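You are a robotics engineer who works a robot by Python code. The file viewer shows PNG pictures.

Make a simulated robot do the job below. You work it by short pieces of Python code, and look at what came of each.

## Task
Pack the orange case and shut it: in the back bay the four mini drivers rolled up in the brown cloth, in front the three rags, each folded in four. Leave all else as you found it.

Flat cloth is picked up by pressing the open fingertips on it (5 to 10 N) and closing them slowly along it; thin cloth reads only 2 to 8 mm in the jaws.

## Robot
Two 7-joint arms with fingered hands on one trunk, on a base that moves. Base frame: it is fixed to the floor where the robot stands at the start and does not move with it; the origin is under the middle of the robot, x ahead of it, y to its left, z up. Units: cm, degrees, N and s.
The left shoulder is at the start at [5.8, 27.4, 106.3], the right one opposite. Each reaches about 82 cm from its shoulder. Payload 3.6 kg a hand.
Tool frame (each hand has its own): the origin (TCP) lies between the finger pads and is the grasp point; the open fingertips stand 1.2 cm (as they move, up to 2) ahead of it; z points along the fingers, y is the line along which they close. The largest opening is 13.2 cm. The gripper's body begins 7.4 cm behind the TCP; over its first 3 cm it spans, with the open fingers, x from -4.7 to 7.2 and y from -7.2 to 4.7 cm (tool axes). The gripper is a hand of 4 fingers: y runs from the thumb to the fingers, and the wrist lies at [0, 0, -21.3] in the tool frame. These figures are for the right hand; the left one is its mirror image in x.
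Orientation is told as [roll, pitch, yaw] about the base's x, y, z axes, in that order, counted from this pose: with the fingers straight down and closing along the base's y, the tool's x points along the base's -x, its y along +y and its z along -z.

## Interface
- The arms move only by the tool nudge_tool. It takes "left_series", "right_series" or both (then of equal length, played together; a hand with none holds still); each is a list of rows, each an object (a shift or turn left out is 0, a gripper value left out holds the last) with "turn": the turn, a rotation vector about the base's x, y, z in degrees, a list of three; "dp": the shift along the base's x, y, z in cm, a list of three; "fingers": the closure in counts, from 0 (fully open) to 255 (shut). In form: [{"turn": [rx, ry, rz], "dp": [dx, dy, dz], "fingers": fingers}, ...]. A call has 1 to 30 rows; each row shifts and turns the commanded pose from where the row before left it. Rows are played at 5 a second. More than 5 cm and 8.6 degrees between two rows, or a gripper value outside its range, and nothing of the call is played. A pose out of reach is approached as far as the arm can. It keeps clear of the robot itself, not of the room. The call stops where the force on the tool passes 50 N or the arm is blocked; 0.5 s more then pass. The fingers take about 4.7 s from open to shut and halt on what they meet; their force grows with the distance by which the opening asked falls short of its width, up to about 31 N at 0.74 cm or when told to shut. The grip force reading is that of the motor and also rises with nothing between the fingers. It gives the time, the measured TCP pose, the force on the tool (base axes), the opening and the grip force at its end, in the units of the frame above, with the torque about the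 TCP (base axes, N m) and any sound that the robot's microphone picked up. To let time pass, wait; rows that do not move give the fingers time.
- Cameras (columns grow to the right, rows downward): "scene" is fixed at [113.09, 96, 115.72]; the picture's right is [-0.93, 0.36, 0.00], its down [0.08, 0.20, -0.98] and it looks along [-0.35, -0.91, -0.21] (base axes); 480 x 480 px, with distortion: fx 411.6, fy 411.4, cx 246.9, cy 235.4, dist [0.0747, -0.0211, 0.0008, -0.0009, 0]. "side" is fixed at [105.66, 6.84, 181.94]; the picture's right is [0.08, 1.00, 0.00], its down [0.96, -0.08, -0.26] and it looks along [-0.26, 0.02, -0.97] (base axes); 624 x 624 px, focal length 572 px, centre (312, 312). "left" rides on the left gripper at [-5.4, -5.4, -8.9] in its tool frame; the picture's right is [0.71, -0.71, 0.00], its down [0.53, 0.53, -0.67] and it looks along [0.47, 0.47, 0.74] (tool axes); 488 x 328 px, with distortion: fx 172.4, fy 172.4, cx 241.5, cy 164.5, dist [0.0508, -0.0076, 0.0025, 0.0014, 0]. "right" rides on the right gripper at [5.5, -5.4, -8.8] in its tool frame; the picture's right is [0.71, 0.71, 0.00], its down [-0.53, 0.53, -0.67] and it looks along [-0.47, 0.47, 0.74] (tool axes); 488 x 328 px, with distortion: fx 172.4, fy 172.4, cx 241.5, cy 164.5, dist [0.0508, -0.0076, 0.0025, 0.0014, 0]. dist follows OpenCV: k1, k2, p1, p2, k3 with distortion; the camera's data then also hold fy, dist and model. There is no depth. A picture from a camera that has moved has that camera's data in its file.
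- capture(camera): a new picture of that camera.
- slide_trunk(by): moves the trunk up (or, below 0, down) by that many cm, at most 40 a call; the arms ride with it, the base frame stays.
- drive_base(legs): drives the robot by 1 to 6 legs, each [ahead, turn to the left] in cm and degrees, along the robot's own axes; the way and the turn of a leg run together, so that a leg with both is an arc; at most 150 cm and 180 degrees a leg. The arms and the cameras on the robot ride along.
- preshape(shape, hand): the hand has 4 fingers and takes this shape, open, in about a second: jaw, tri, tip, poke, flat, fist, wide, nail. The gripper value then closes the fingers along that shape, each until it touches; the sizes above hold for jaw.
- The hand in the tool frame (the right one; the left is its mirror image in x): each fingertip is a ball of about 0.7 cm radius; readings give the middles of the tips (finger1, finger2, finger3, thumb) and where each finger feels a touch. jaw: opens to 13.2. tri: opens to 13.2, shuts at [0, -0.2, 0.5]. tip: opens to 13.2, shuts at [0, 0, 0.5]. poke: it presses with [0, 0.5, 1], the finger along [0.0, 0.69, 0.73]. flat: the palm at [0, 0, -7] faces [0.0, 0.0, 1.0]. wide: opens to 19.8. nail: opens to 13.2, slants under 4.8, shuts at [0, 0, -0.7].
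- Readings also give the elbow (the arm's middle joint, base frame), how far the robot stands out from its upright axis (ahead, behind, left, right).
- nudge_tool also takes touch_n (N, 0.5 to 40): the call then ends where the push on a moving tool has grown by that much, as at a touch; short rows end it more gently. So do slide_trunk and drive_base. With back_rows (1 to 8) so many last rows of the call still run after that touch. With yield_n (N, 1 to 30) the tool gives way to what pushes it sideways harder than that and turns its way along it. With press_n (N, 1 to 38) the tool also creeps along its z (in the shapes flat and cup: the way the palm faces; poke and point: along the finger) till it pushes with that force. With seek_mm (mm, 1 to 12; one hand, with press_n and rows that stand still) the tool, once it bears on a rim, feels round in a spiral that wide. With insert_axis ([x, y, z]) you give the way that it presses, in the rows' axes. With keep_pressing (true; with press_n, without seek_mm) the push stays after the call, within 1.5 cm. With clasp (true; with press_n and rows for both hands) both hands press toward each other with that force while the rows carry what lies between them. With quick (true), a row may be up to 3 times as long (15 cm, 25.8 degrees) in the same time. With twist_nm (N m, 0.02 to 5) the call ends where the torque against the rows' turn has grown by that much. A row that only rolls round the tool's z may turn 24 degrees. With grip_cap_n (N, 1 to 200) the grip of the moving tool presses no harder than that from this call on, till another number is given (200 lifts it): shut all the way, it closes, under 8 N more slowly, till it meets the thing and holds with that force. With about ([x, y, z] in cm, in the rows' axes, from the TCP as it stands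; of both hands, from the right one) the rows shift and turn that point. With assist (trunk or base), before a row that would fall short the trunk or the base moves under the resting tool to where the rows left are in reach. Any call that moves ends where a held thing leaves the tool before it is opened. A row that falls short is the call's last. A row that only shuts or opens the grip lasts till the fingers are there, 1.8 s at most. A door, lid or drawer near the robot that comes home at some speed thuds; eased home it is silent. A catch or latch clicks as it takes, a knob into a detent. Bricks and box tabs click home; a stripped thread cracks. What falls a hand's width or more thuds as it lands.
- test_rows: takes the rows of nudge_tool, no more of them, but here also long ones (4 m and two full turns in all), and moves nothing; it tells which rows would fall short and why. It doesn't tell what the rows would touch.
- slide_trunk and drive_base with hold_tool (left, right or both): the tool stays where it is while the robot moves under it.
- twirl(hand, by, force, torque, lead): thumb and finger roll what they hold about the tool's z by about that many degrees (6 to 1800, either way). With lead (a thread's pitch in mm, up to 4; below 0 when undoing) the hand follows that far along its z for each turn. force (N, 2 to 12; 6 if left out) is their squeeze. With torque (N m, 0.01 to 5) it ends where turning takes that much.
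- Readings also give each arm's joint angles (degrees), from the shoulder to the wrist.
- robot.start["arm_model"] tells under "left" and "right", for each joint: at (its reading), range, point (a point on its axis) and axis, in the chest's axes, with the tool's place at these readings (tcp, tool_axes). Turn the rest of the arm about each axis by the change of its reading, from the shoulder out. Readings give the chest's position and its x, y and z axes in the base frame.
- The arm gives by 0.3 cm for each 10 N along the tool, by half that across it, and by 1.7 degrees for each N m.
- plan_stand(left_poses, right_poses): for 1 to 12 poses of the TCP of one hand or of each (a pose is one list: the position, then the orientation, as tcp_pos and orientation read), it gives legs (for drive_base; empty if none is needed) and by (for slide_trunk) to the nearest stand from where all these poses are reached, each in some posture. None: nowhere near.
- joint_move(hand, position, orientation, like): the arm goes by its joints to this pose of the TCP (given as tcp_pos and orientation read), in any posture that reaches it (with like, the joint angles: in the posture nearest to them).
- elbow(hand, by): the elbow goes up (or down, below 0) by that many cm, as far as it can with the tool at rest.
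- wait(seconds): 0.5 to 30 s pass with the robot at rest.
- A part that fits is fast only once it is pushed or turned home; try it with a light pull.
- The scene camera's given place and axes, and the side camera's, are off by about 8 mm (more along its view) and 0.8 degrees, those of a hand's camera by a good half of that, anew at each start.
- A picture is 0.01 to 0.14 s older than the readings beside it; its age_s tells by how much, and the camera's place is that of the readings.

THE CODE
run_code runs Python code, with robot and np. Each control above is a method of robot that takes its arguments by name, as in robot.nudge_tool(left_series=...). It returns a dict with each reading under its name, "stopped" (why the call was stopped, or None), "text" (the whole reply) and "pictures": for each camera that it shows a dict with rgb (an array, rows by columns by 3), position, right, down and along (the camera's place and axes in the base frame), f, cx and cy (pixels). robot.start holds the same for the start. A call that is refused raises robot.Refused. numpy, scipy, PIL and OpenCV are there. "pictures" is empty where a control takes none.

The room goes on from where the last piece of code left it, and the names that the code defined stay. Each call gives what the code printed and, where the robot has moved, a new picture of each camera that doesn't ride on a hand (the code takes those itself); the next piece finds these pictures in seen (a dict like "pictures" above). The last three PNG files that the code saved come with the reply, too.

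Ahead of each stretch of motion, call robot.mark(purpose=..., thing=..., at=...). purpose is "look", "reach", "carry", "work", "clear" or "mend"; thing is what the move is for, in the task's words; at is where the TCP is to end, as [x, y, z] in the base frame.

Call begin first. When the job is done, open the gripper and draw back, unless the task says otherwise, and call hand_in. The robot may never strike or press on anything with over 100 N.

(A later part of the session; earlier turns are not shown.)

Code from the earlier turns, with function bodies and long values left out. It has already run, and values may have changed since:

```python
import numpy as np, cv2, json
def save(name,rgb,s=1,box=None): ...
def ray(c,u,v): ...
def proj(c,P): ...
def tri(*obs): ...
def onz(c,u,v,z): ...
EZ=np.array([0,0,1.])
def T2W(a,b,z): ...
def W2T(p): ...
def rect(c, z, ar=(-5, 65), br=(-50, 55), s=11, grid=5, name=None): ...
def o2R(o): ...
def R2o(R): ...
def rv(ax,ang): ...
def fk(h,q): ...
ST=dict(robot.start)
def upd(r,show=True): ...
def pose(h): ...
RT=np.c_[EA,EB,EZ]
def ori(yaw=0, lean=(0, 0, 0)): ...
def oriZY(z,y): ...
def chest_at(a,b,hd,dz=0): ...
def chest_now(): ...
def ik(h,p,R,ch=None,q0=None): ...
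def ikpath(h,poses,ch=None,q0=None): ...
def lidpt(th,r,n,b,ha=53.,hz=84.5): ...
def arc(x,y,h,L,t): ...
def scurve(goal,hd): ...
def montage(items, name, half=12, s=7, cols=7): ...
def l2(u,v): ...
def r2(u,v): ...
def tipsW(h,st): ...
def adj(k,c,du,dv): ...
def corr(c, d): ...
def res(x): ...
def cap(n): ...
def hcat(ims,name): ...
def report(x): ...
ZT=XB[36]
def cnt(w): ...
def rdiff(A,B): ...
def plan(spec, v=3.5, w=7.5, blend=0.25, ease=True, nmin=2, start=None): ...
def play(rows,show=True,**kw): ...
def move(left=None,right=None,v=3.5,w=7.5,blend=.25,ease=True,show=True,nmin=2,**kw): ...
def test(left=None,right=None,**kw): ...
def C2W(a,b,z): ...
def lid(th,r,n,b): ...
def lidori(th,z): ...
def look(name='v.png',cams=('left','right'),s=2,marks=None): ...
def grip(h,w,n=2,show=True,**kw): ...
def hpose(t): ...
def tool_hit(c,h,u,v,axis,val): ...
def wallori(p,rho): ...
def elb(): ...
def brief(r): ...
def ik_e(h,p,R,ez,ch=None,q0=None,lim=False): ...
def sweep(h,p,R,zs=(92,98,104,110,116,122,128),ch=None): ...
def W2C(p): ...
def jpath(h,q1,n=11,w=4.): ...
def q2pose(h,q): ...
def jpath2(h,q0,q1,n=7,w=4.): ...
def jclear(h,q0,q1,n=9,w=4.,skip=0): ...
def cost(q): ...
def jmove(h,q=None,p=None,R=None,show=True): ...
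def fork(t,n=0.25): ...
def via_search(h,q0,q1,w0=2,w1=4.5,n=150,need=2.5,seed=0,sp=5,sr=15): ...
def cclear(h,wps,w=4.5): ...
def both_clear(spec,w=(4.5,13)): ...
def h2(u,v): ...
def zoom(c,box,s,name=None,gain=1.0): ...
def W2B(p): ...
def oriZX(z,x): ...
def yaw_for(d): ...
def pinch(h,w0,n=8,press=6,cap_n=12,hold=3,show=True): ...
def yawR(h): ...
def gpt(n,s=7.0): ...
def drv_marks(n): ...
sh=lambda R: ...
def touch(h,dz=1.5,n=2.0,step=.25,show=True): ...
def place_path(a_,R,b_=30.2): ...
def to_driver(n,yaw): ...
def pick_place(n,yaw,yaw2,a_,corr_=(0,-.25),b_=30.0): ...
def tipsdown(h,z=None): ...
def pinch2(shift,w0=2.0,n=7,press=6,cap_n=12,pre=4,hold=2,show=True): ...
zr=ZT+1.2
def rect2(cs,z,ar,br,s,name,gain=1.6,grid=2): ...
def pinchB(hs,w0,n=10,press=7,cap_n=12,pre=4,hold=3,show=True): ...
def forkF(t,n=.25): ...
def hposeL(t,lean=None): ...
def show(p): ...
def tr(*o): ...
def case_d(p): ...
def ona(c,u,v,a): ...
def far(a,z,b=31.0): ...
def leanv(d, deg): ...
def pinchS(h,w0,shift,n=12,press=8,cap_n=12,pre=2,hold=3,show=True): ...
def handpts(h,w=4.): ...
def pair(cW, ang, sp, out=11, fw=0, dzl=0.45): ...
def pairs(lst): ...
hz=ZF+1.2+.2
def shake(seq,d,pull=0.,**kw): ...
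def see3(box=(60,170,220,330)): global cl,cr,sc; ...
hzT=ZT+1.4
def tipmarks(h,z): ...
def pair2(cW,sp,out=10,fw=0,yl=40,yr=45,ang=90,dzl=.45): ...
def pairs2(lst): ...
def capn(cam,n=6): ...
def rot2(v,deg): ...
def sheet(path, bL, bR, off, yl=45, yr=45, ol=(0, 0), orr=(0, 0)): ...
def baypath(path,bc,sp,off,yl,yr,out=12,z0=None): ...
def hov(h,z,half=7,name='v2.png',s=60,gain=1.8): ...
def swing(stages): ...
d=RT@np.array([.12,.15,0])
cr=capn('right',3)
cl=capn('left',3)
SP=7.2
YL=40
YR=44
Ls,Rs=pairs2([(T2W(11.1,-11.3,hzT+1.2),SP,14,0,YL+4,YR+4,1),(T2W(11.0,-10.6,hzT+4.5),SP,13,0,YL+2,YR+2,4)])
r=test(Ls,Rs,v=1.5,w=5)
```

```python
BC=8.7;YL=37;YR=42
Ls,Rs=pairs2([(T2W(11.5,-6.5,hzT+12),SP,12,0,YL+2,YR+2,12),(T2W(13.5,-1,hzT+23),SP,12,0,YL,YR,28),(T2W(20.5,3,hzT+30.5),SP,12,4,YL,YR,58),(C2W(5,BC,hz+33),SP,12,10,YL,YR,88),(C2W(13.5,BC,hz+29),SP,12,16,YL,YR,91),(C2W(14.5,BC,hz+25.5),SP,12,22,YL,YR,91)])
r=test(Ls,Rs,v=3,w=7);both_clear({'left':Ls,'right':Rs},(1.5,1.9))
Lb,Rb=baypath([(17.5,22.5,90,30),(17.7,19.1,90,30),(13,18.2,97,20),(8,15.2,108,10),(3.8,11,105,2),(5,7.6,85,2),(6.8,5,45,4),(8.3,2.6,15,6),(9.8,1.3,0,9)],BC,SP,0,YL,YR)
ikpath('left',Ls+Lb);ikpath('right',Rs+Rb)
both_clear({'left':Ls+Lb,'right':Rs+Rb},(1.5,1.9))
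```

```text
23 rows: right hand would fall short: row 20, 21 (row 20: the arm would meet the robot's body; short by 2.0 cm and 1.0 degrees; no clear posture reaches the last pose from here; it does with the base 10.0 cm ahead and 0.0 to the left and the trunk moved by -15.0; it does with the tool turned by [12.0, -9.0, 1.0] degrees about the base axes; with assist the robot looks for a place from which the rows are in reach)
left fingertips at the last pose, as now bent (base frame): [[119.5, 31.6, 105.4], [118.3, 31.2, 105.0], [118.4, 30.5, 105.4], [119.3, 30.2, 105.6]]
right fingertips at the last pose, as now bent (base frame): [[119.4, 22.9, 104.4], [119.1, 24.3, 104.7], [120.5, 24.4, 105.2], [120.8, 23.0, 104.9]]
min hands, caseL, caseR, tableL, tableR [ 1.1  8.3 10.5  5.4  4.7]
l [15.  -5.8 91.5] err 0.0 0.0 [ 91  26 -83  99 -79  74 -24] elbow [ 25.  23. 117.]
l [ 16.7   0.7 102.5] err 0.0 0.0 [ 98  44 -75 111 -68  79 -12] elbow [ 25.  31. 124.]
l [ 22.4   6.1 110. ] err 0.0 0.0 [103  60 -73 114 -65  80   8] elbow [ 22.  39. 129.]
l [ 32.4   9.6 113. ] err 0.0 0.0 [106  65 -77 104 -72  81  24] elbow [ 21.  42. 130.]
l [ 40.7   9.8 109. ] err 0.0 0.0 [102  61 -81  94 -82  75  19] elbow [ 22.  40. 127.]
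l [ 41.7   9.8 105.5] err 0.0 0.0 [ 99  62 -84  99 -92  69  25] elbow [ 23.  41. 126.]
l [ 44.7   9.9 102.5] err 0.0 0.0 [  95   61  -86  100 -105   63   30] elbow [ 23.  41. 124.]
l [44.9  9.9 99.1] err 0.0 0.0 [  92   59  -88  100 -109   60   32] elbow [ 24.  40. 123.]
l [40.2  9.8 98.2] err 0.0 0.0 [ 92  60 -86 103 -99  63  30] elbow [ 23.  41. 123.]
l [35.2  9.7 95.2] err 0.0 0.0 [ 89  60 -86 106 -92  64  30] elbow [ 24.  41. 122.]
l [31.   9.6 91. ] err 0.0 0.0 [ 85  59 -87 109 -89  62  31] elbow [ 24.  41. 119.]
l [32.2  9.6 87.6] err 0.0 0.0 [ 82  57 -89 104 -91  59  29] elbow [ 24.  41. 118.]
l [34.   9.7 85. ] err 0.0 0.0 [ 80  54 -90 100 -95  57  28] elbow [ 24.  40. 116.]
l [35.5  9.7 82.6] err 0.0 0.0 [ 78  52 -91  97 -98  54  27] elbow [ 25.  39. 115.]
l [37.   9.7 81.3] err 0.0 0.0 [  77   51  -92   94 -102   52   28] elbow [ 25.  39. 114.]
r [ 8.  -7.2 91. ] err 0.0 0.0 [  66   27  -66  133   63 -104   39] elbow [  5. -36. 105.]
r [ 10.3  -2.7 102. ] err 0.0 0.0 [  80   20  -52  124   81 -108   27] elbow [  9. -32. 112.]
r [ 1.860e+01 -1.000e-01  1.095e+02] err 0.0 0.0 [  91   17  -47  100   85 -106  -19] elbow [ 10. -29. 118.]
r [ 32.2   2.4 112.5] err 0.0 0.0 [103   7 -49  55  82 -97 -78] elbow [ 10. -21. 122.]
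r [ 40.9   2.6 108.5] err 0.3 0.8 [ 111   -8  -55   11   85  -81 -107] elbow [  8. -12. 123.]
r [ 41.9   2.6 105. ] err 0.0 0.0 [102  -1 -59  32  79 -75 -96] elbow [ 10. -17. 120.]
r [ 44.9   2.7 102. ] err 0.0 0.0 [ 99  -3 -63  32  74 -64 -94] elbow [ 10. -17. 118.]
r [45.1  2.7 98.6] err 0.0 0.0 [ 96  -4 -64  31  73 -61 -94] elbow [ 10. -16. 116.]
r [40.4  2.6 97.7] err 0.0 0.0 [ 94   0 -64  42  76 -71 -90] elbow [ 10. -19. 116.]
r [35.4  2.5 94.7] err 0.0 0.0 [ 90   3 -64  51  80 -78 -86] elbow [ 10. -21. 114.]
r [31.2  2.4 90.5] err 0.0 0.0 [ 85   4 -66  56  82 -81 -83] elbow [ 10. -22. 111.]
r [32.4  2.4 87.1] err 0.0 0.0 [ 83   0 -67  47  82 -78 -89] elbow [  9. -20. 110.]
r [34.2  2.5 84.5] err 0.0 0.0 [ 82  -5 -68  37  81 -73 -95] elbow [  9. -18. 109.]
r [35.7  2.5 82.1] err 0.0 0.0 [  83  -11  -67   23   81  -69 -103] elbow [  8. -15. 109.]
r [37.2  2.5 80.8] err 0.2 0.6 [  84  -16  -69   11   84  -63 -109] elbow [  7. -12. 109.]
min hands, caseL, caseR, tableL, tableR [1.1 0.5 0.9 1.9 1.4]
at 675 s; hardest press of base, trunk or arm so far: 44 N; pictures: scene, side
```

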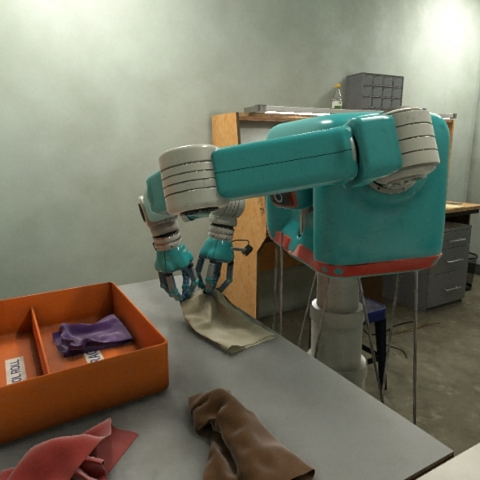

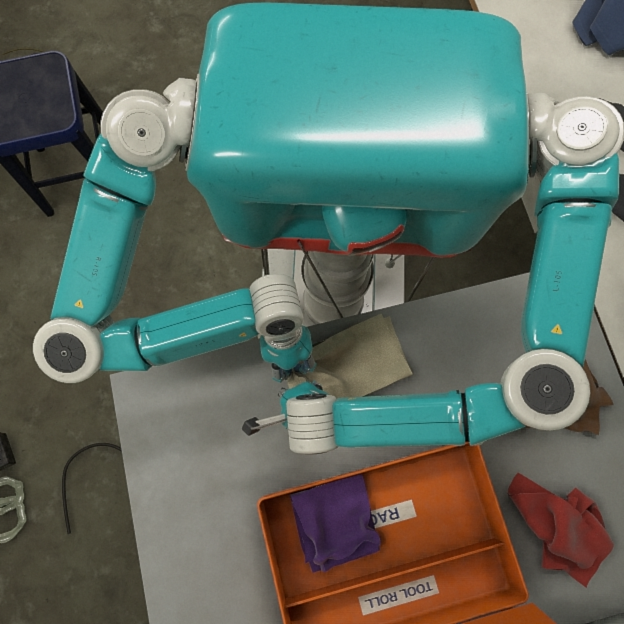

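```python
def afterturn(P,deg):
    x,y,hd=ST['robot x, y, heading'] if 'robot x, y, heading' in ST else (60.47,16.81,-6.9)
    pv=np.array([x+6.5*np.cos(np.radians(hd)),y+6.5*np.sin(np.radians(hd)),0]);Q=rv([0,0,1],-deg)
    return [(pv+Q@(p-pv),Q@R) for p,R in [e[:2] for e in P]]
print([k for k in ST.keys()])
ikpath('right',Rs[:3]+afterturn(Rs[3:]+Rb,12.5));ikpath('left',Ls[:3]+afterturn(Ls[3:]+Lb,12.5))
```

```text
['stopped', 'text', 'time', 'left_tcp_pos', 'left_orientation', 'left_force', 'left_wrist_torque', 'left_opening', 'left_grasp_force', 'left_shape', 'left_fingertips', 'left_joint angles', 'left_elbow', 'right_tcp_pos', 'right_orientation', 'right_force', 'right_wrist_torque', 'right_opening', 'right_grasp_force', 'right_shape', 'right_fingertips', 'right_joint angles', 'right_elbow', 'trunk travel left (down, up)', 'robot x, y, heading', 'stands out', 'chest position', 'chest axes', 'pictures', 'arm_model', "left joints allow a turn about the tool's z of", "right joints allow a turn about the tool's z of", 'left_mean force', 'right_mean force', 'right_touch', 'the left forearm leant on something, up to 66 N', 'hardest press of base, trunk or arm so far', 'stops so far', 'stopped in row 7 (left hand)', 'left hand out of reach, approached as far as the arm can', 'stopped in row 8 (left hand)', 'left_still pressing with', 'left_touch', 'stopped in row 6 (left hand)', 'stopped in row 3 (left hand)', 'stopped in row 5 (right hand)', 'stopped in row 12 (left hand)', 'stopped in row 5 (left hand)', 'stopped in row 4 (right hand)', 'stopped in row 4 (left hand)', 'stopped in row 6 (right hand)', 'stopped in row 10 (right hand)', 'stopped in row 9 (right hand)']
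r [ 8.  -7.2 91. ] err 0.0 0.0 [  66   27  -66  133   63 -104   39] elbow [  5. -36. 105.]
r [ 10.3  -2.7 102. ] err 0.0 0.0 [  80   20  -52  124   81 -108   27] elbow [  9. -32. 112.]
r [ 1.860e+01 -1.000e-01  1.095e+02] err 0.0 0.0 [  91   17  -47  100   85 -106  -19] elbow [ 10. -29. 118.]
r [ 30.9  -7.  112.5] err 0.0 0.0 [  95   22  -47   74   82 -101  -64] elbow [  9. -30. 121.]
r [ 39.4  -8.8 108.5] err 0.0 0.0 [ 96  16 -52  54  75 -89 -82] elbow [ 10. -27. 120.]
r [ 40.4  -9.  105. ] err 0.0 0.0 [ 90  18 -55  62  69 -83 -78] elbow [ 10. -29. 117.]
r [ 43.4  -9.6 102. ] err 0.0 0.0 [ 87  17 -58  62  61 -74 -76] elbow [ 10. -29. 115.]
r [43.5 -9.6 98.6] err 0.0 0.0 [ 85  16 -60  61  59 -71 -76] elbow [  9. -29. 113.]
r [38.9 -8.7 97.7] err 0.0 0.0 [ 83  18 -58  67  66 -79 -74] elbow [  9. -30. 113.]
r [34.  -7.7 94.7] err 0.0 0.0 [ 80  18 -58  72  72 -85 -72] elbow [  9. -31. 111.]
r [29.9 -6.8 90.5] err 0.0 0.0 [ 75  18 -59  75  75 -86 -70] elbow [  8. -31. 108.]
r [31.1 -7.1 87.1] err 0.0 0.0 [ 73  16 -61  70  73 -83 -74] elbow [  8. -30. 107.]
r [32.9 -7.4 84.5] err 0.0 0.0 [ 72  14 -62  64  71 -78 -78] elbow [  8. -29. 106.]
r [34.3 -7.7 82.1] err 0.0 0.0 [ 71  11 -63  58  69 -74 -81] elbow [  8. -28. 105.]
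r [35.8 -8.  80.8] err 0.0 0.0 [ 71  10 -64  54  67 -70 -82] elbow [  8. -27. 105.]
l [15.  -5.8 91.5] err 0.0 0.0 [ 91  26 -83  99 -79  74 -24] elbow [ 25.  23. 117.]
l [ 16.7   0.7 102.5] err 0.0 0.0 [ 98  44 -75 111 -68  79 -12] elbow [ 25.  31. 124.]
l [ 22.4   6.1 110. ] err 0.0 0.0 [103  60 -73 114 -65  80   8] elbow [ 22.  39. 129.]
l [ 3.27e+01 -1.00e-01  1.13e+02] err 0.0 0.0 [108  49 -78  89 -72  80  13] elbow [ 23.  33. 130.]
l [ 40.9  -1.7 109. ] err 0.0 0.0 [104  43 -82  76 -80  74   8] elbow [ 24.  30. 127.]
l [ 41.8  -1.9 105.5] err 0.0 0.0 [102  43 -84  82 -88  66  14] elbow [ 25.  31. 126.]
l [ 44.8  -2.5 102.5] err 0.0 0.0 [ 99  42 -87  83 -99  59  18] elbow [ 25.  31. 124.]
l [45.  -2.5 99.1] err 0.0 0.0 [  96   41  -89   82 -102   56   20] elbow [ 25.  30. 122.]
l [40.4 -1.6 98.2] err 0.0 0.0 [ 96  43 -87  86 -93  61  18] elbow [ 25.  31. 122.]
l [35.5 -0.6 95.2] err 0.0 0.0 [ 93  43 -86  90 -87  64  18] elbow [ 26.  32. 121.]
l [31.4  0.2 91. ] err 0.0 0.0 [ 89  42 -87  93 -84  64  19] elbow [ 26.  32. 119.]
l [32.5 -0.  87.6] err 0.0 0.0 [ 86  40 -89  88 -85  61  16] elbow [ 26.  31. 117.]
l [34.3 -0.4 85. ] err 0.0 0.0 [ 84  37 -90  84 -88  59  14] elbow [ 26.  30. 115.]
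l [35.8 -0.7 82.6] err 0.0 0.0 [ 82  35 -91  79 -90  56  13] elbow [ 26.  30. 113.]
l [37.2 -1.  81.3] err 0.0 0.0 [ 81  34 -92  77 -93  53  13] elbow [ 26.  29. 113.]
at 675 s; hardest press of base, trunk or arm so far: 44 N; pictures: none, as the robot has not moved
```

```python
Ls,Rs=pairs2([(T2W(11.5,-6.5,hzT+12),SP,12,0,YL+2,YR+2,12),(T2W(13.5,-2.5,hzT+22),SP,12,0,YL,YR,26),(T2W(16.5,-2,hzT+29),SP,12,2,YL,YR,42)])
r=test(Ls,Rs,v=3,w=7);both_clear({'left':Ls,'right':Rs},(1.5,1.9))
if 'every row is in reach' in r['text']:
    robot.mark(purpose='carry',thing='beige rag to the front bay',at=C2W(14.5,BC+3.6,hz+25.5).round(1).tolist())
    move(Ls,Rs,v=3,w=7)
    upd(robot.drive_base(legs=[[0,12.5]]));print(ST['robot x, y, heading'],ST['chest position'])
    c1=capn('scene',3);zoom(c1,(100,150,300,380),4,'v2.png',1.3)
```

```text
12 rows: every row is in reach
left fingertips at the last pose, as now bent (base frame): [[99.0, 17.8, 108.1], [97.9, 18.6, 108.2], [97.5, 17.9, 108.5], [97.9, 17.1, 108.4]]
right fingertips at the last pose, as now bent (base frame): [[92.3, 12.3, 107.6], [93.2, 13.3, 107.9], [94.3, 12.3, 107.9], [93.4, 11.2, 107.6]]
min hands, caseL, caseR, tableL, tableR [ 1.2  8.3 16.9  5.4  4.8]
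t=678.3 stopped=None
 l: T[19.24, 0.37, 108.47] o[-10.6, 5.2, -2.1] F[0.3, -0.1, 1.1] open 1.38 g 12.0 q[104, 47, -72, 108, -64, 82, -1]
 r: T[13.73, -4.5, 107.9] o[7.8, -9.1, 2.0] F[0.5, 1.0, -0.5] open 1.73 g 12.3 q[93, 30, -53, 116, 94, -99, 5]
elbows [ 24.   32.7 127.3] [  7.5 -34.5 120.5]
t=680.5 stopped=None
 l: T[19.37, 7.59, 108.48] o[-10.6, 5.2, 10.6] F[0.3, -0.2, 1.0] open 1.38 g 12.7 q[104, 47, -72, 108, -64, 82, -1]
 r: T[15.13, 1.66, 107.94] o[7.8, -9.1, 15.3] F[0.3, 1.0, -0.4] open 1.73 g 12.1 q[93, 30, -53, 116, 94, -99, 5]
elbows [ 16.9  40.1 127.3] [ 15.7 -29.1 120.5]
[60.49, 15.86, 5.2] [61.47, 16.04, 114.58]
at 683 s; hardest press of base, trunk or arm so far: 44 N; pictures: scene, side, v2.png
```

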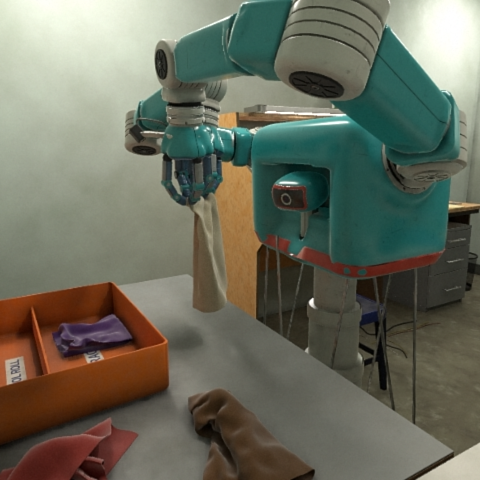

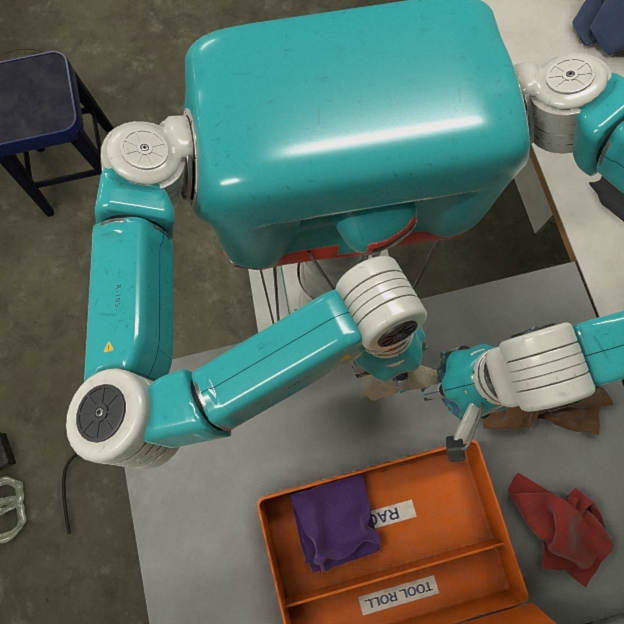

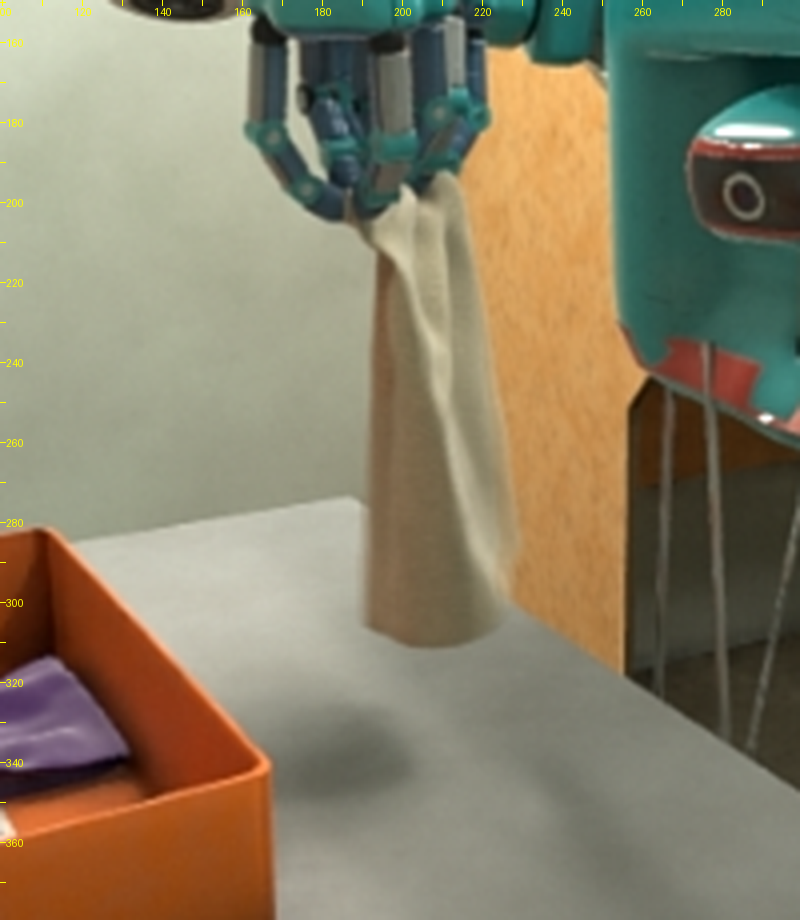

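```python
cs=look('v1.png',('left','right'),2);c2=capn('side',3);zoom(c2,(330,330,500,450),6,'v2.png',1.3)
```

```text
at 683 s; hardest press of base, trunk or arm so far: 44 N; pictures: v1.png, v2.png
```

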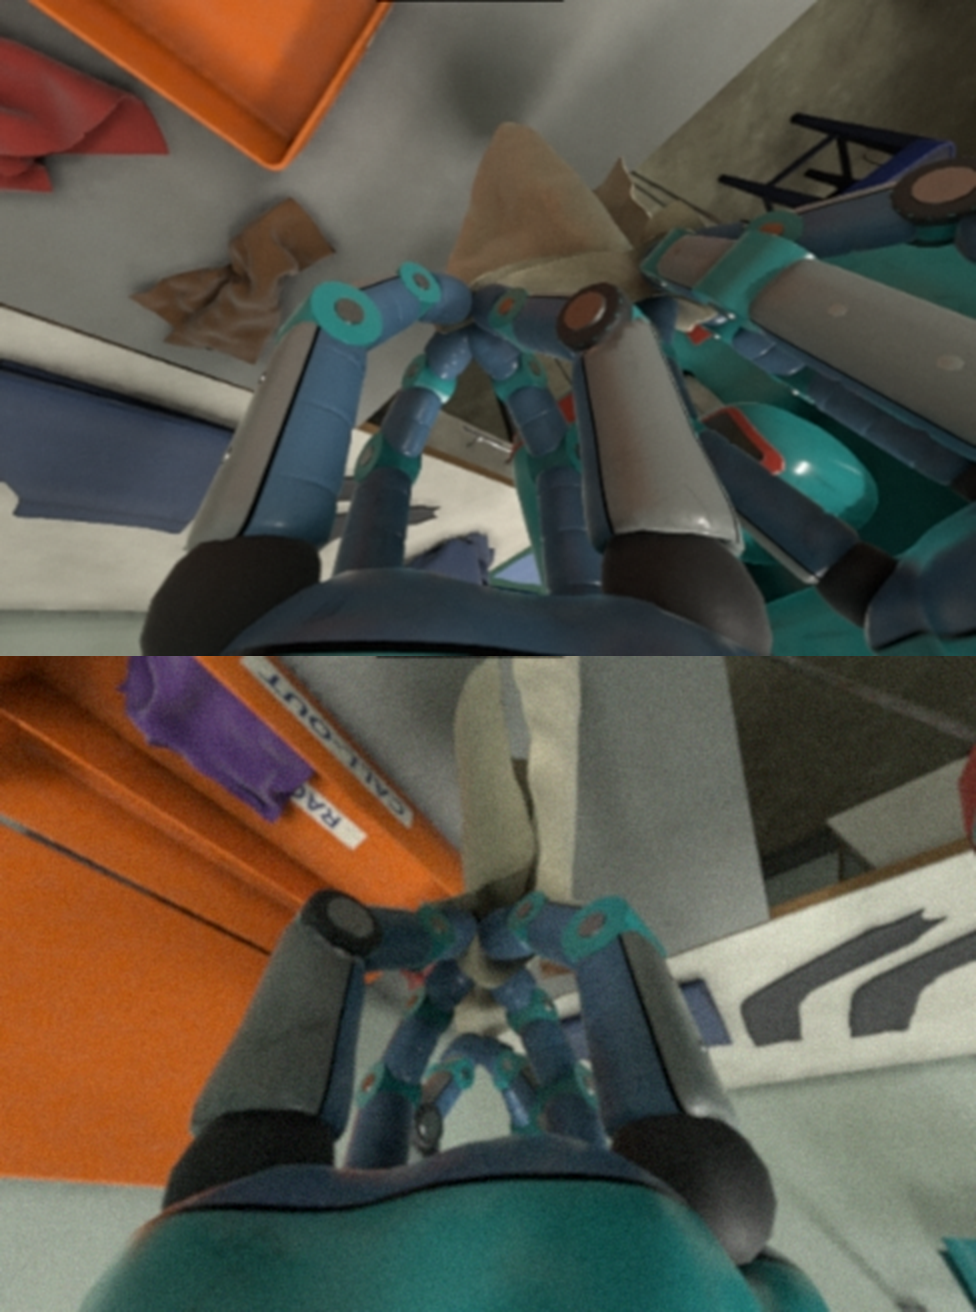

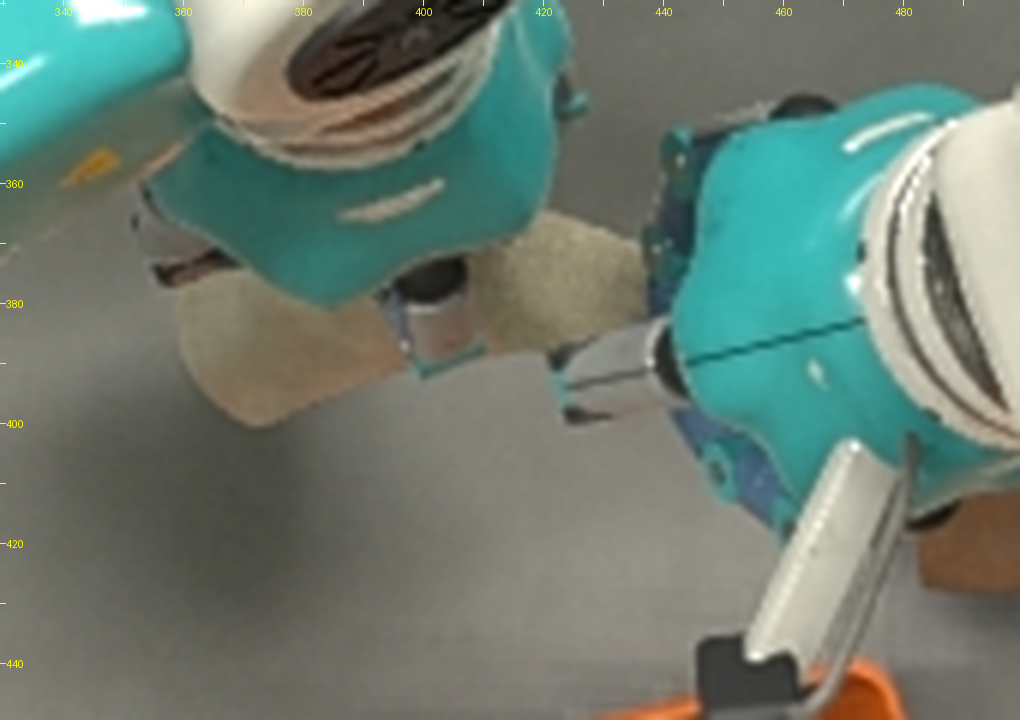

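```python
cl=capn('left',3);cr=capn('right',3);c1=capn('scene',3)
r=tri((c1,207,311),(cl,257,61));print(W2T(r[0]),r[1])
r=tri((c1,190,305),(c2,372,400));print(W2T(r[0]),r[1])
rect2([cl,c2],85.6,(8,26),(-6,16),30,'v1.png',1.5)
rect2([cr],85.6,(8,26),(-6,16),30,'v2.png',1.5)
zoom(c1,(170,170,250,330),6,'v3.png',1.4)
print(W2T(pose('left')[0]),W2T(pose('right')[0]))
```

```text
[14.61113692  0.48451236 83.14857019] [1.04, 1.04]
[17.14446551  0.82209453 85.44323979] [0.2, 0.2]
[ 19.37447875   7.59131565 108.48      ] [ 15.13261169   1.65751721 107.94      ]
at 683 s; hardest press of base, trunk or arm so far: 44 N; pictures: v1.png, v2.png, v3.png
```

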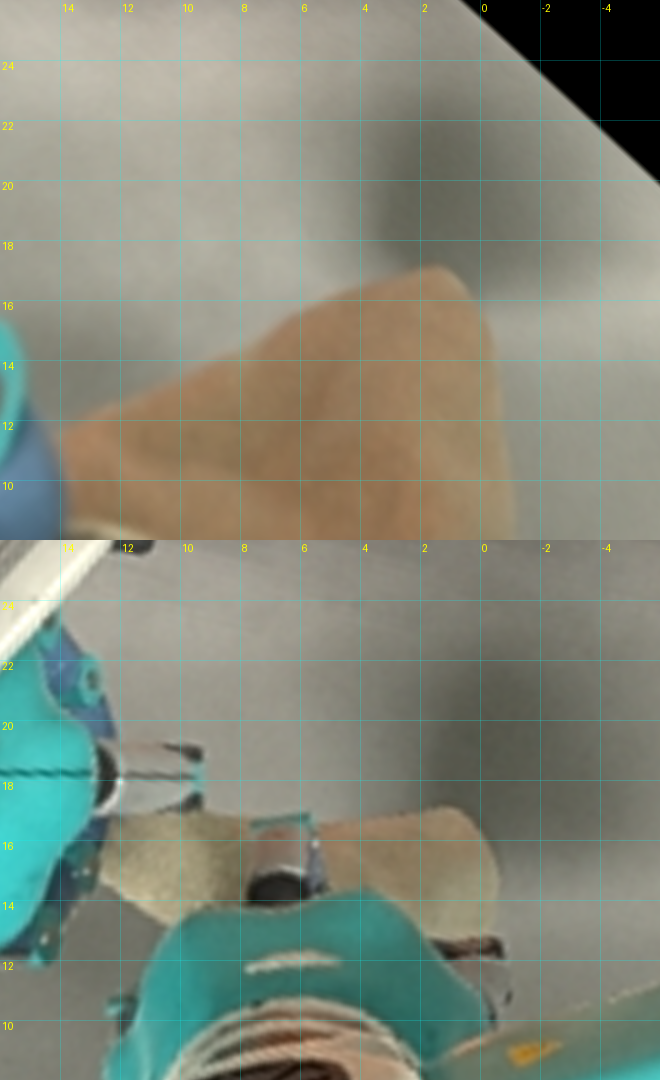

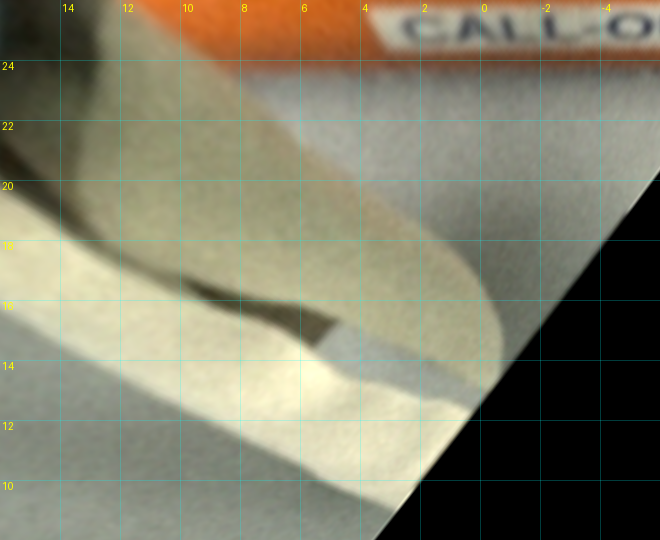

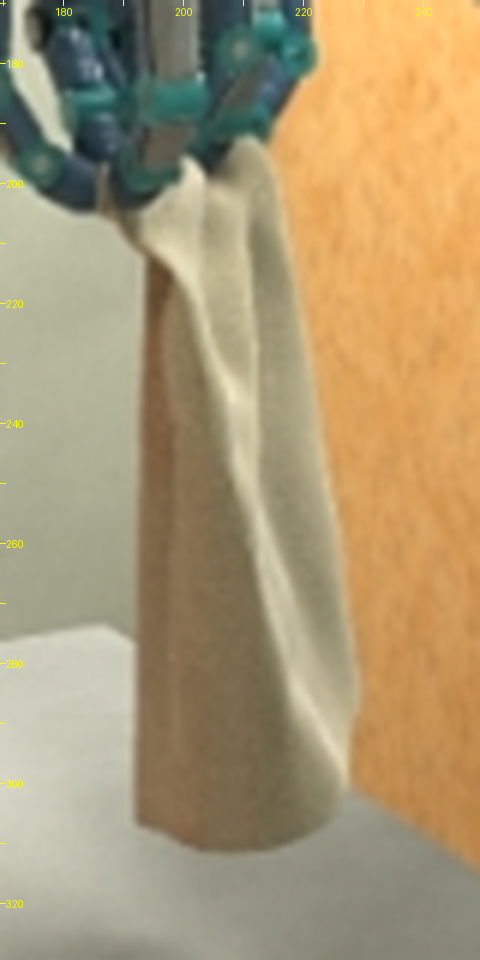

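```python
offS=-0.6;BC=8.6
def p2(cW,fw,ang,dz): return pair2(cW,np.sqrt(SP**2-dz**2),12,fw,YL,YR,ang,.45+dz)
P=[p2(T2W(23,5,hzT+33),5,70,.8),p2(C2W(4,BC,hz+33),10,86,1.2),p2(C2W(12.5,BC,hz+29.5),16,91,1.2),p2(C2W(14.5,BC,hz+26),22,91,1.2)]
Ls=[p[0] for p in P];Rs=[p[1] for p in P]
r=test(Ls,Rs,v=2.6,w=6);both_clear({'left':Ls,'right':Rs},(1.5,1.9))
if 'every row is in reach' in r['text']:
    move(Ls,Rs,v=2.6,w=6);robot.wait(seconds=1.0)
    cs=look('v1.png',('left','right'),2);c1=capn('scene',3);zoom(c1,(0,150,200,400),4,'v2.png',1.3)
    c2=capn('side',3);zoom(c2,(330,400,540,600),5,'v3.png',1.3)
```

```text
14 rows: every row is in reach
left fingertips at the last pose, as now bent (base frame): [[119.5, 31.4, 106.5], [118.3, 31.1, 106.1], [118.4, 30.3, 106.5], [119.3, 30.1, 106.7]]
right fingertips at the last pose, as now bent (base frame): [[119.6, 23.1, 104.4], [119.3, 24.4, 104.6], [120.6, 24.5, 105.1], [120.8, 23.1, 104.8]]
min hands, caseL, caseR, tableL, tableR [ 1.4  9.6 10.5 27.  25.2]
t=686.8 stopped=None
 l: T[41.74, 9.63, 106.62] o[-23.3, -10.1, 49.3] F[0.3, 0.6, 1.2] open 1.38 g 12.3 q[103, 43, -83, 82, -88, 68, 14]
 r: T[41.91, 2.58, 104.94] o[-5.9, -24.5, 53.4] F[0.1, 0.5, -0.3] open 1.7 g 11.7 q[92, 21, -59, 64, 74, -81, -76]
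elbows [ 17.9  38.2 125.9] [ 16.4 -24.1 118.1]
at 688 s; hardest press of base, trunk or arm so far: 44 N; pictures: scene, side, v1.png, v2.png, v3.png
```

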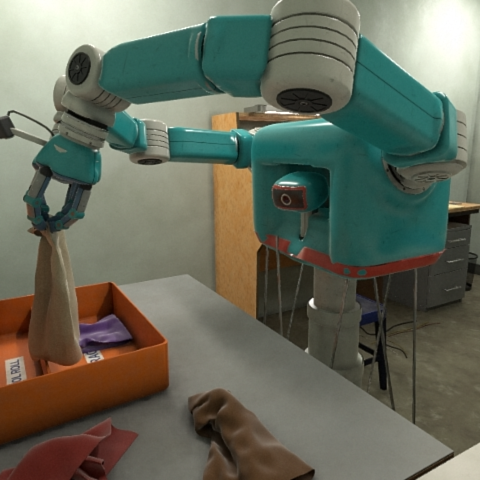

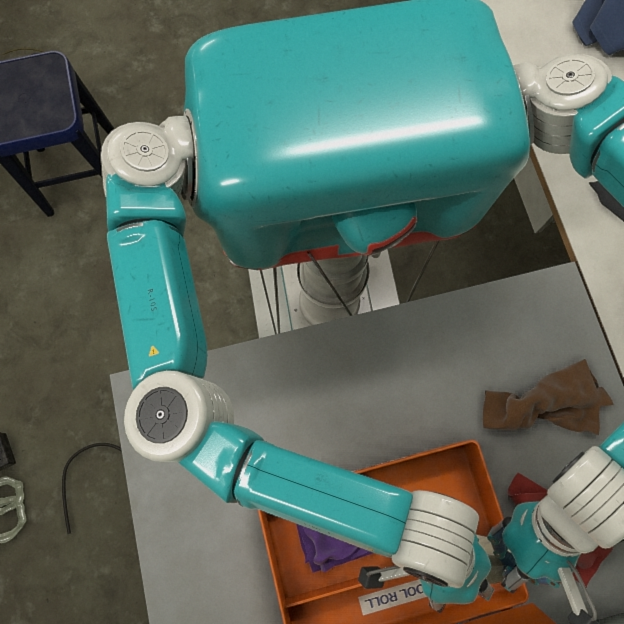

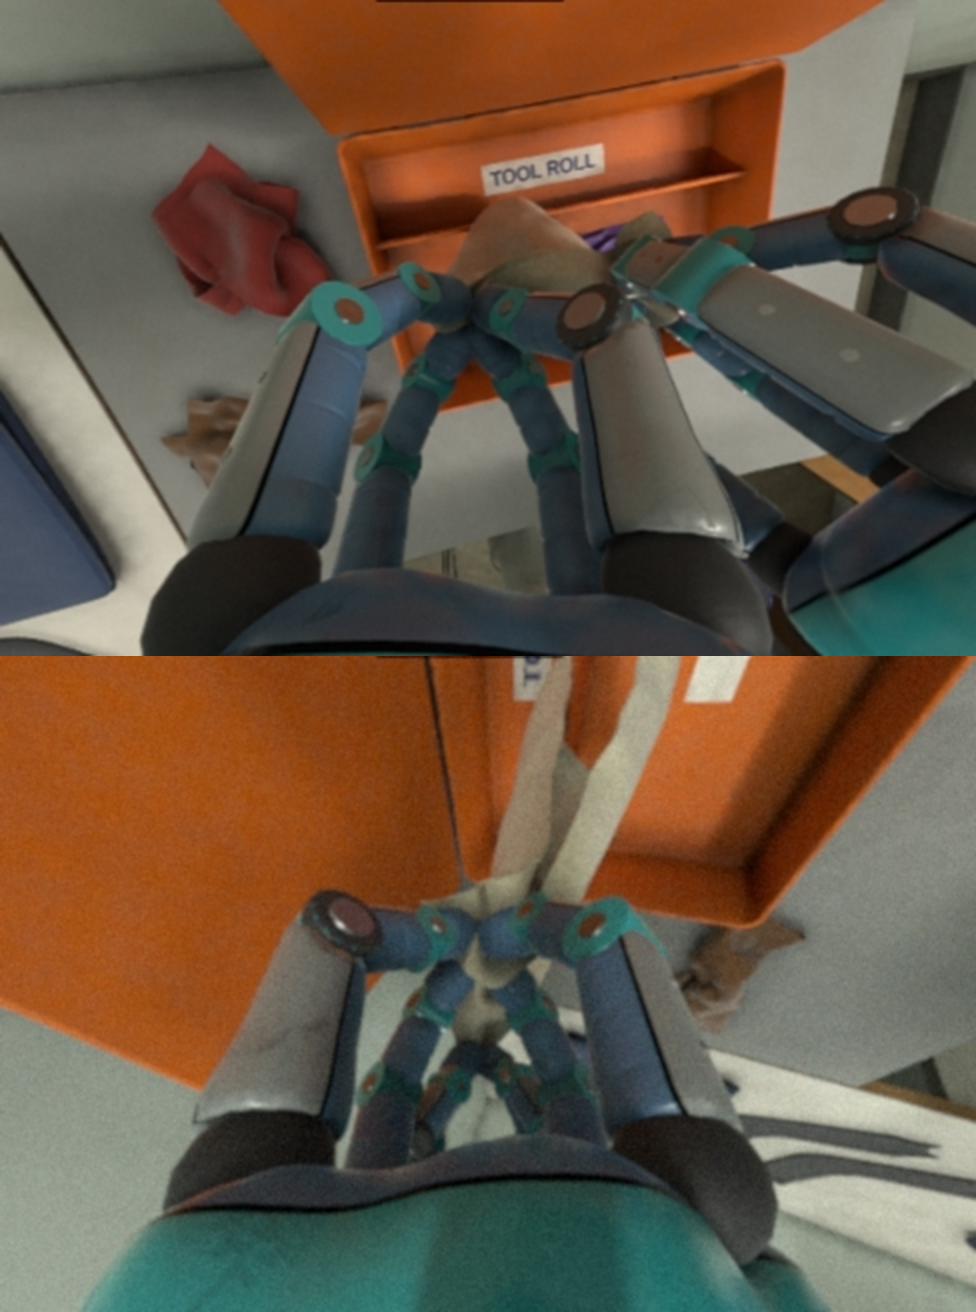

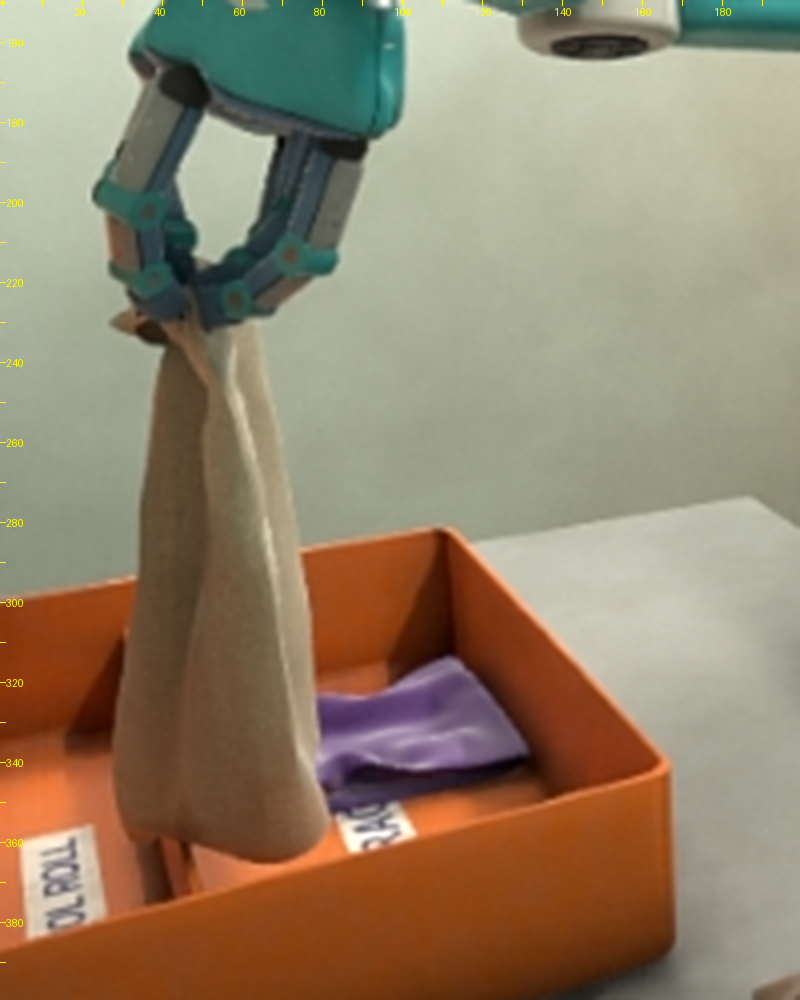

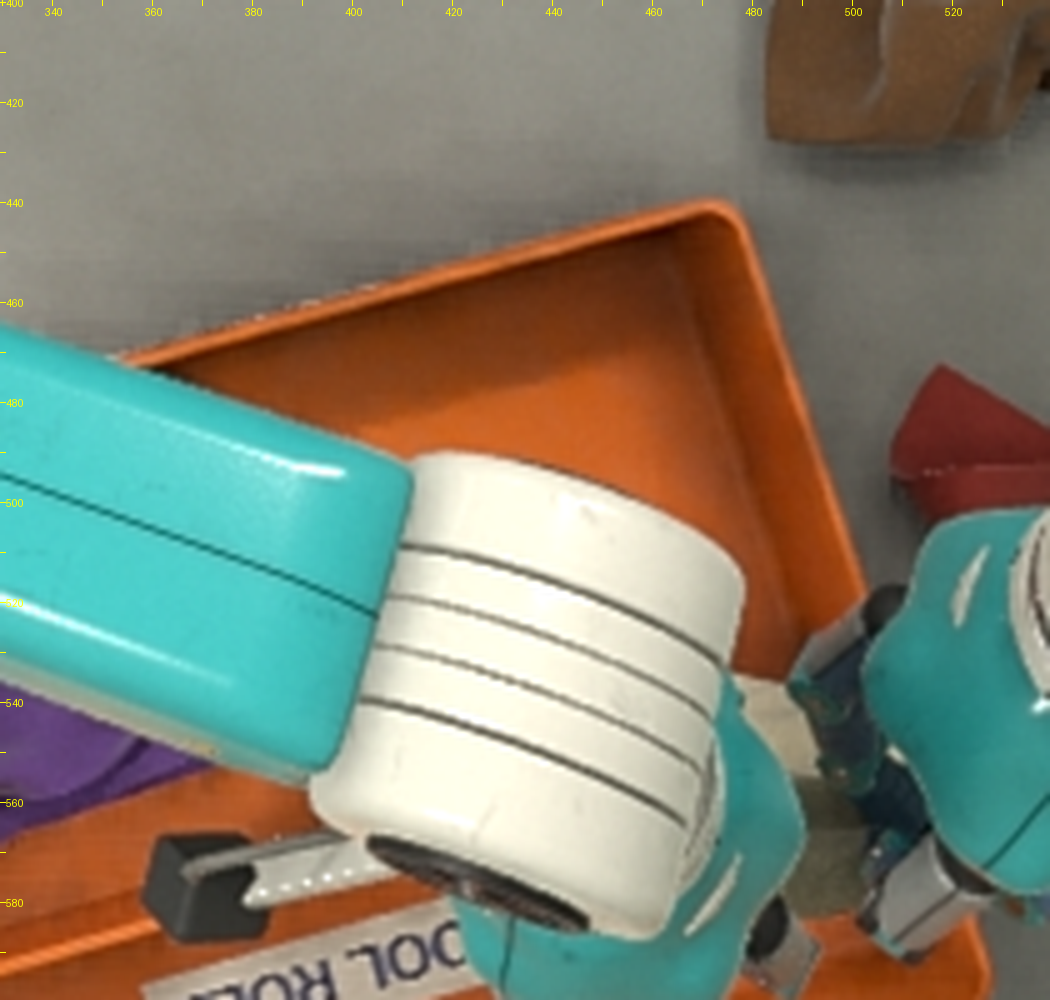

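```python
cl=capn('left',3);cr=capn('right',3);c1=capn('scene',3)
print(W2C(pose('left')[0]).round(2),W2C(pose('right')[0]).round(2),ST['left_opening'],ST['right_opening'])
r=tri((c1,29,352),(cl,257,98));print('far bulge',W2C(r[0]).round(1),r[1])
for z in(82.5,83.5,84.5):
    print(z,[W2C(onz(c1,u,v,z)).round(1)[:2].tolist() for u,v in[(30,357),(45,359),(67,364.5),(80,358)]],[W2C(onz(cr,u,v,z)).round(1)[:2].tolist() for u,v in[(283,43),(294,56)]],W2C(onz(cl,257,98,z)).round(1)[:2])
zoom(cr,(220,0,360,140),6,'v1.png',1.5);zoom(cl,(200,80,350,170),6,'v2.png',1.6)
```

```text
[ 14.5   12.13 106.62] [ 14.55   5.08 104.94] 1.38 1.7
far bulge [18.5  4.8 83.8] [0.06, 0.06]
82.5 [[18.3, 4.0], [16.4, 6.1], [13.6, 9.9], [11.6, 8.8]] [[16.9, 7.1], [15.1, 8.7]] [18.6  4.5]
83.5 [[18.4, 6.2], [16.5, 8.2], [13.9, 11.9], [11.8, 10.9]] [[16.7, 6.7], [15.0, 8.2]] [18.6  4.7]
84.5 [[18.5, 8.4], [16.6, 10.3], [14.1, 13.9], [12.1, 12.9]] [[16.5, 6.3], [14.8, 7.8]] [18.6  5. ]
at 688 s; hardest press of base, trunk or arm so far: 44 N; pictures: v1.png, v2.png
```

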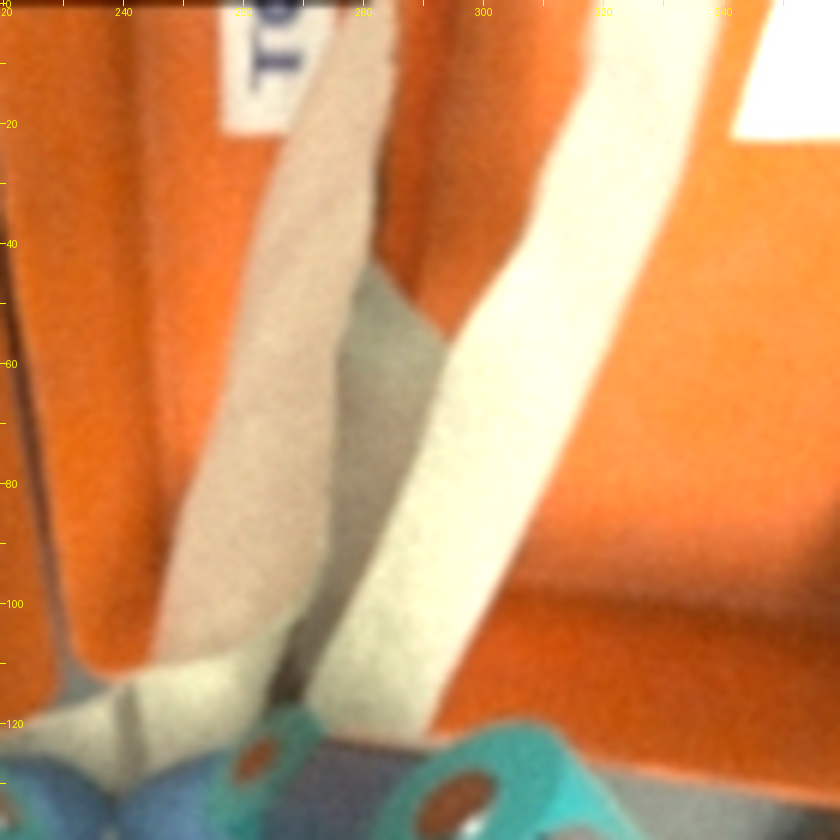

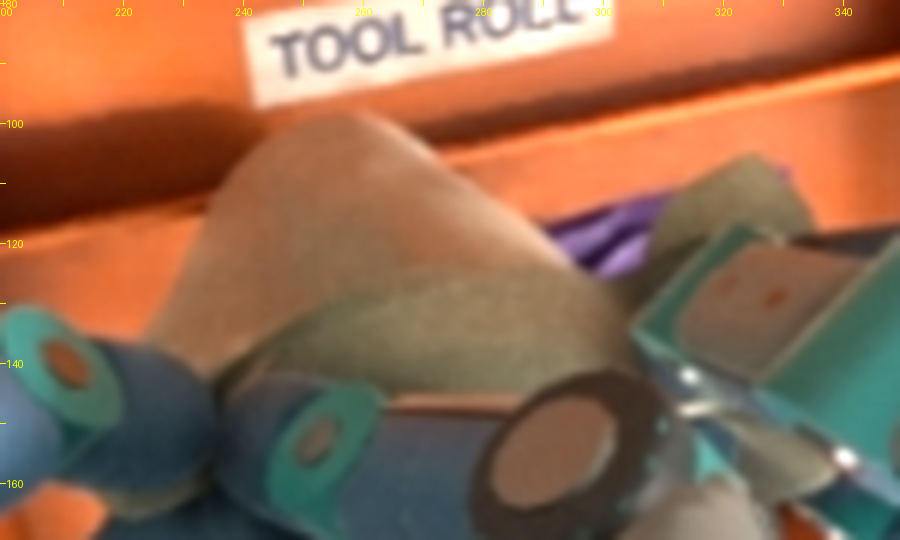

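```python
def bp(lst,off=offS):
    L=[];R=[]
    for a,h,t,fw,b in lst:
        l,r_=baypath([(a,h,t,fw)],b,SP,off,YL,YR);L+=l;R+=r_
    return L,R
Ls,Rs=bp([(11.0,26.2,90,20,9.6),(10.8,23.4,90,20,10.6),(14,22.8,90,24,11),(19.3,22.7,90,32,11)])
r=test(Ls,Rs,v=1.4,w=5);both_clear({'left':Ls,'right':Rs},(1.5,1.9));ikpath('right',Rs)
```

```text
13 rows: every row is in reach
left fingertips at the last pose, as now bent (base frame): [[123.8, 34.6, 103.3], [122.7, 34.3, 102.7], [122.8, 33.5, 103.1], [123.6, 33.3, 103.4]]
right fingertips at the last pose, as now bent (base frame): [[123.9, 26.3, 101.0], [123.7, 27.6, 101.1], [124.9, 27.6, 101.9], [125.1, 26.3, 101.6]]
min hands, caseL, caseR, tableL, tableR [ 1.5  5.5  5.4 23.6 21.8]
r [ 38.3   3.5 105.1] err 0.0 0.0 [ 92  22 -59  72  74 -84 -69] elbow [ 16. -25. 118.]
r [ 38.1   4.5 102.3] err 0.0 0.0 [ 90  20 -61  73  72 -82 -68] elbow [ 17. -24. 117.]
r [ 41.3   4.9 101.7] err 0.0 0.0 [ 90  18 -62  66  69 -77 -71] elbow [ 17. -23. 116.]
r [ 46.6   5.  101.6] err 0.0 0.0 [ 91  14 -64  55  64 -68 -76] elbow [ 16. -21. 116.]
at 688 s; hardest press of base, trunk or arm so far: 44 N; pictures: scene, side
```

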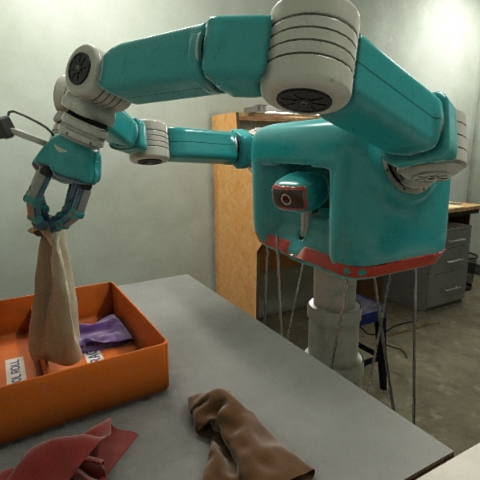

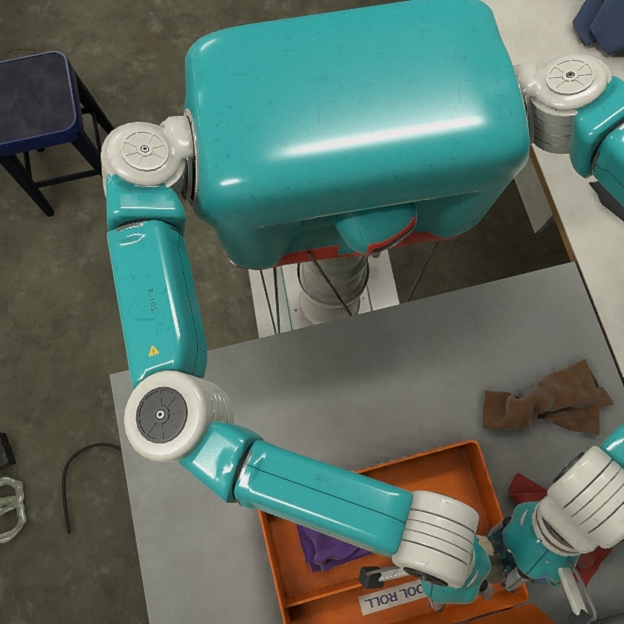

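```python
robot.mark(purpose='carry',thing='beige rag, end down against the divider',at=Ls[-1][0].round(1).tolist())
move(Ls,Rs,v=1.4,w=5)
cs=look('v1.png',('left','right'),2);c1=capn('scene',3);zoom(c1,(0,200,180,420),4.5,'v2.png',1.3)
c2=capn('side',3);zoom(c2,(330,430,540,624),5,'v3.png',1.3)
```

```text
t=691.2 stopped=None
 l: T[46.45, 12.17, 103.23] o[-29.8, -17.0, 51.6] F[0.4, 0.3, 0.8] open 1.38 g 12.3 q[98, 44, -85, 82, -100, 59, 16]
 r: T[46.59, 5.0, 101.57] o[-14.8, -31.0, 56.1] F[0.1, 0.4, -0.4] open 1.7 g 12.2 q[92, 14, -64, 55, 64, -69, -76]
elbows [ 18.2  39.6 123.4] [ 16.3 -20.7 116.4]
at 692 s; hardest press of base, trunk or arm so far: 44 N; pictures: scene, side, v1.png, v2.png, v3.png
```

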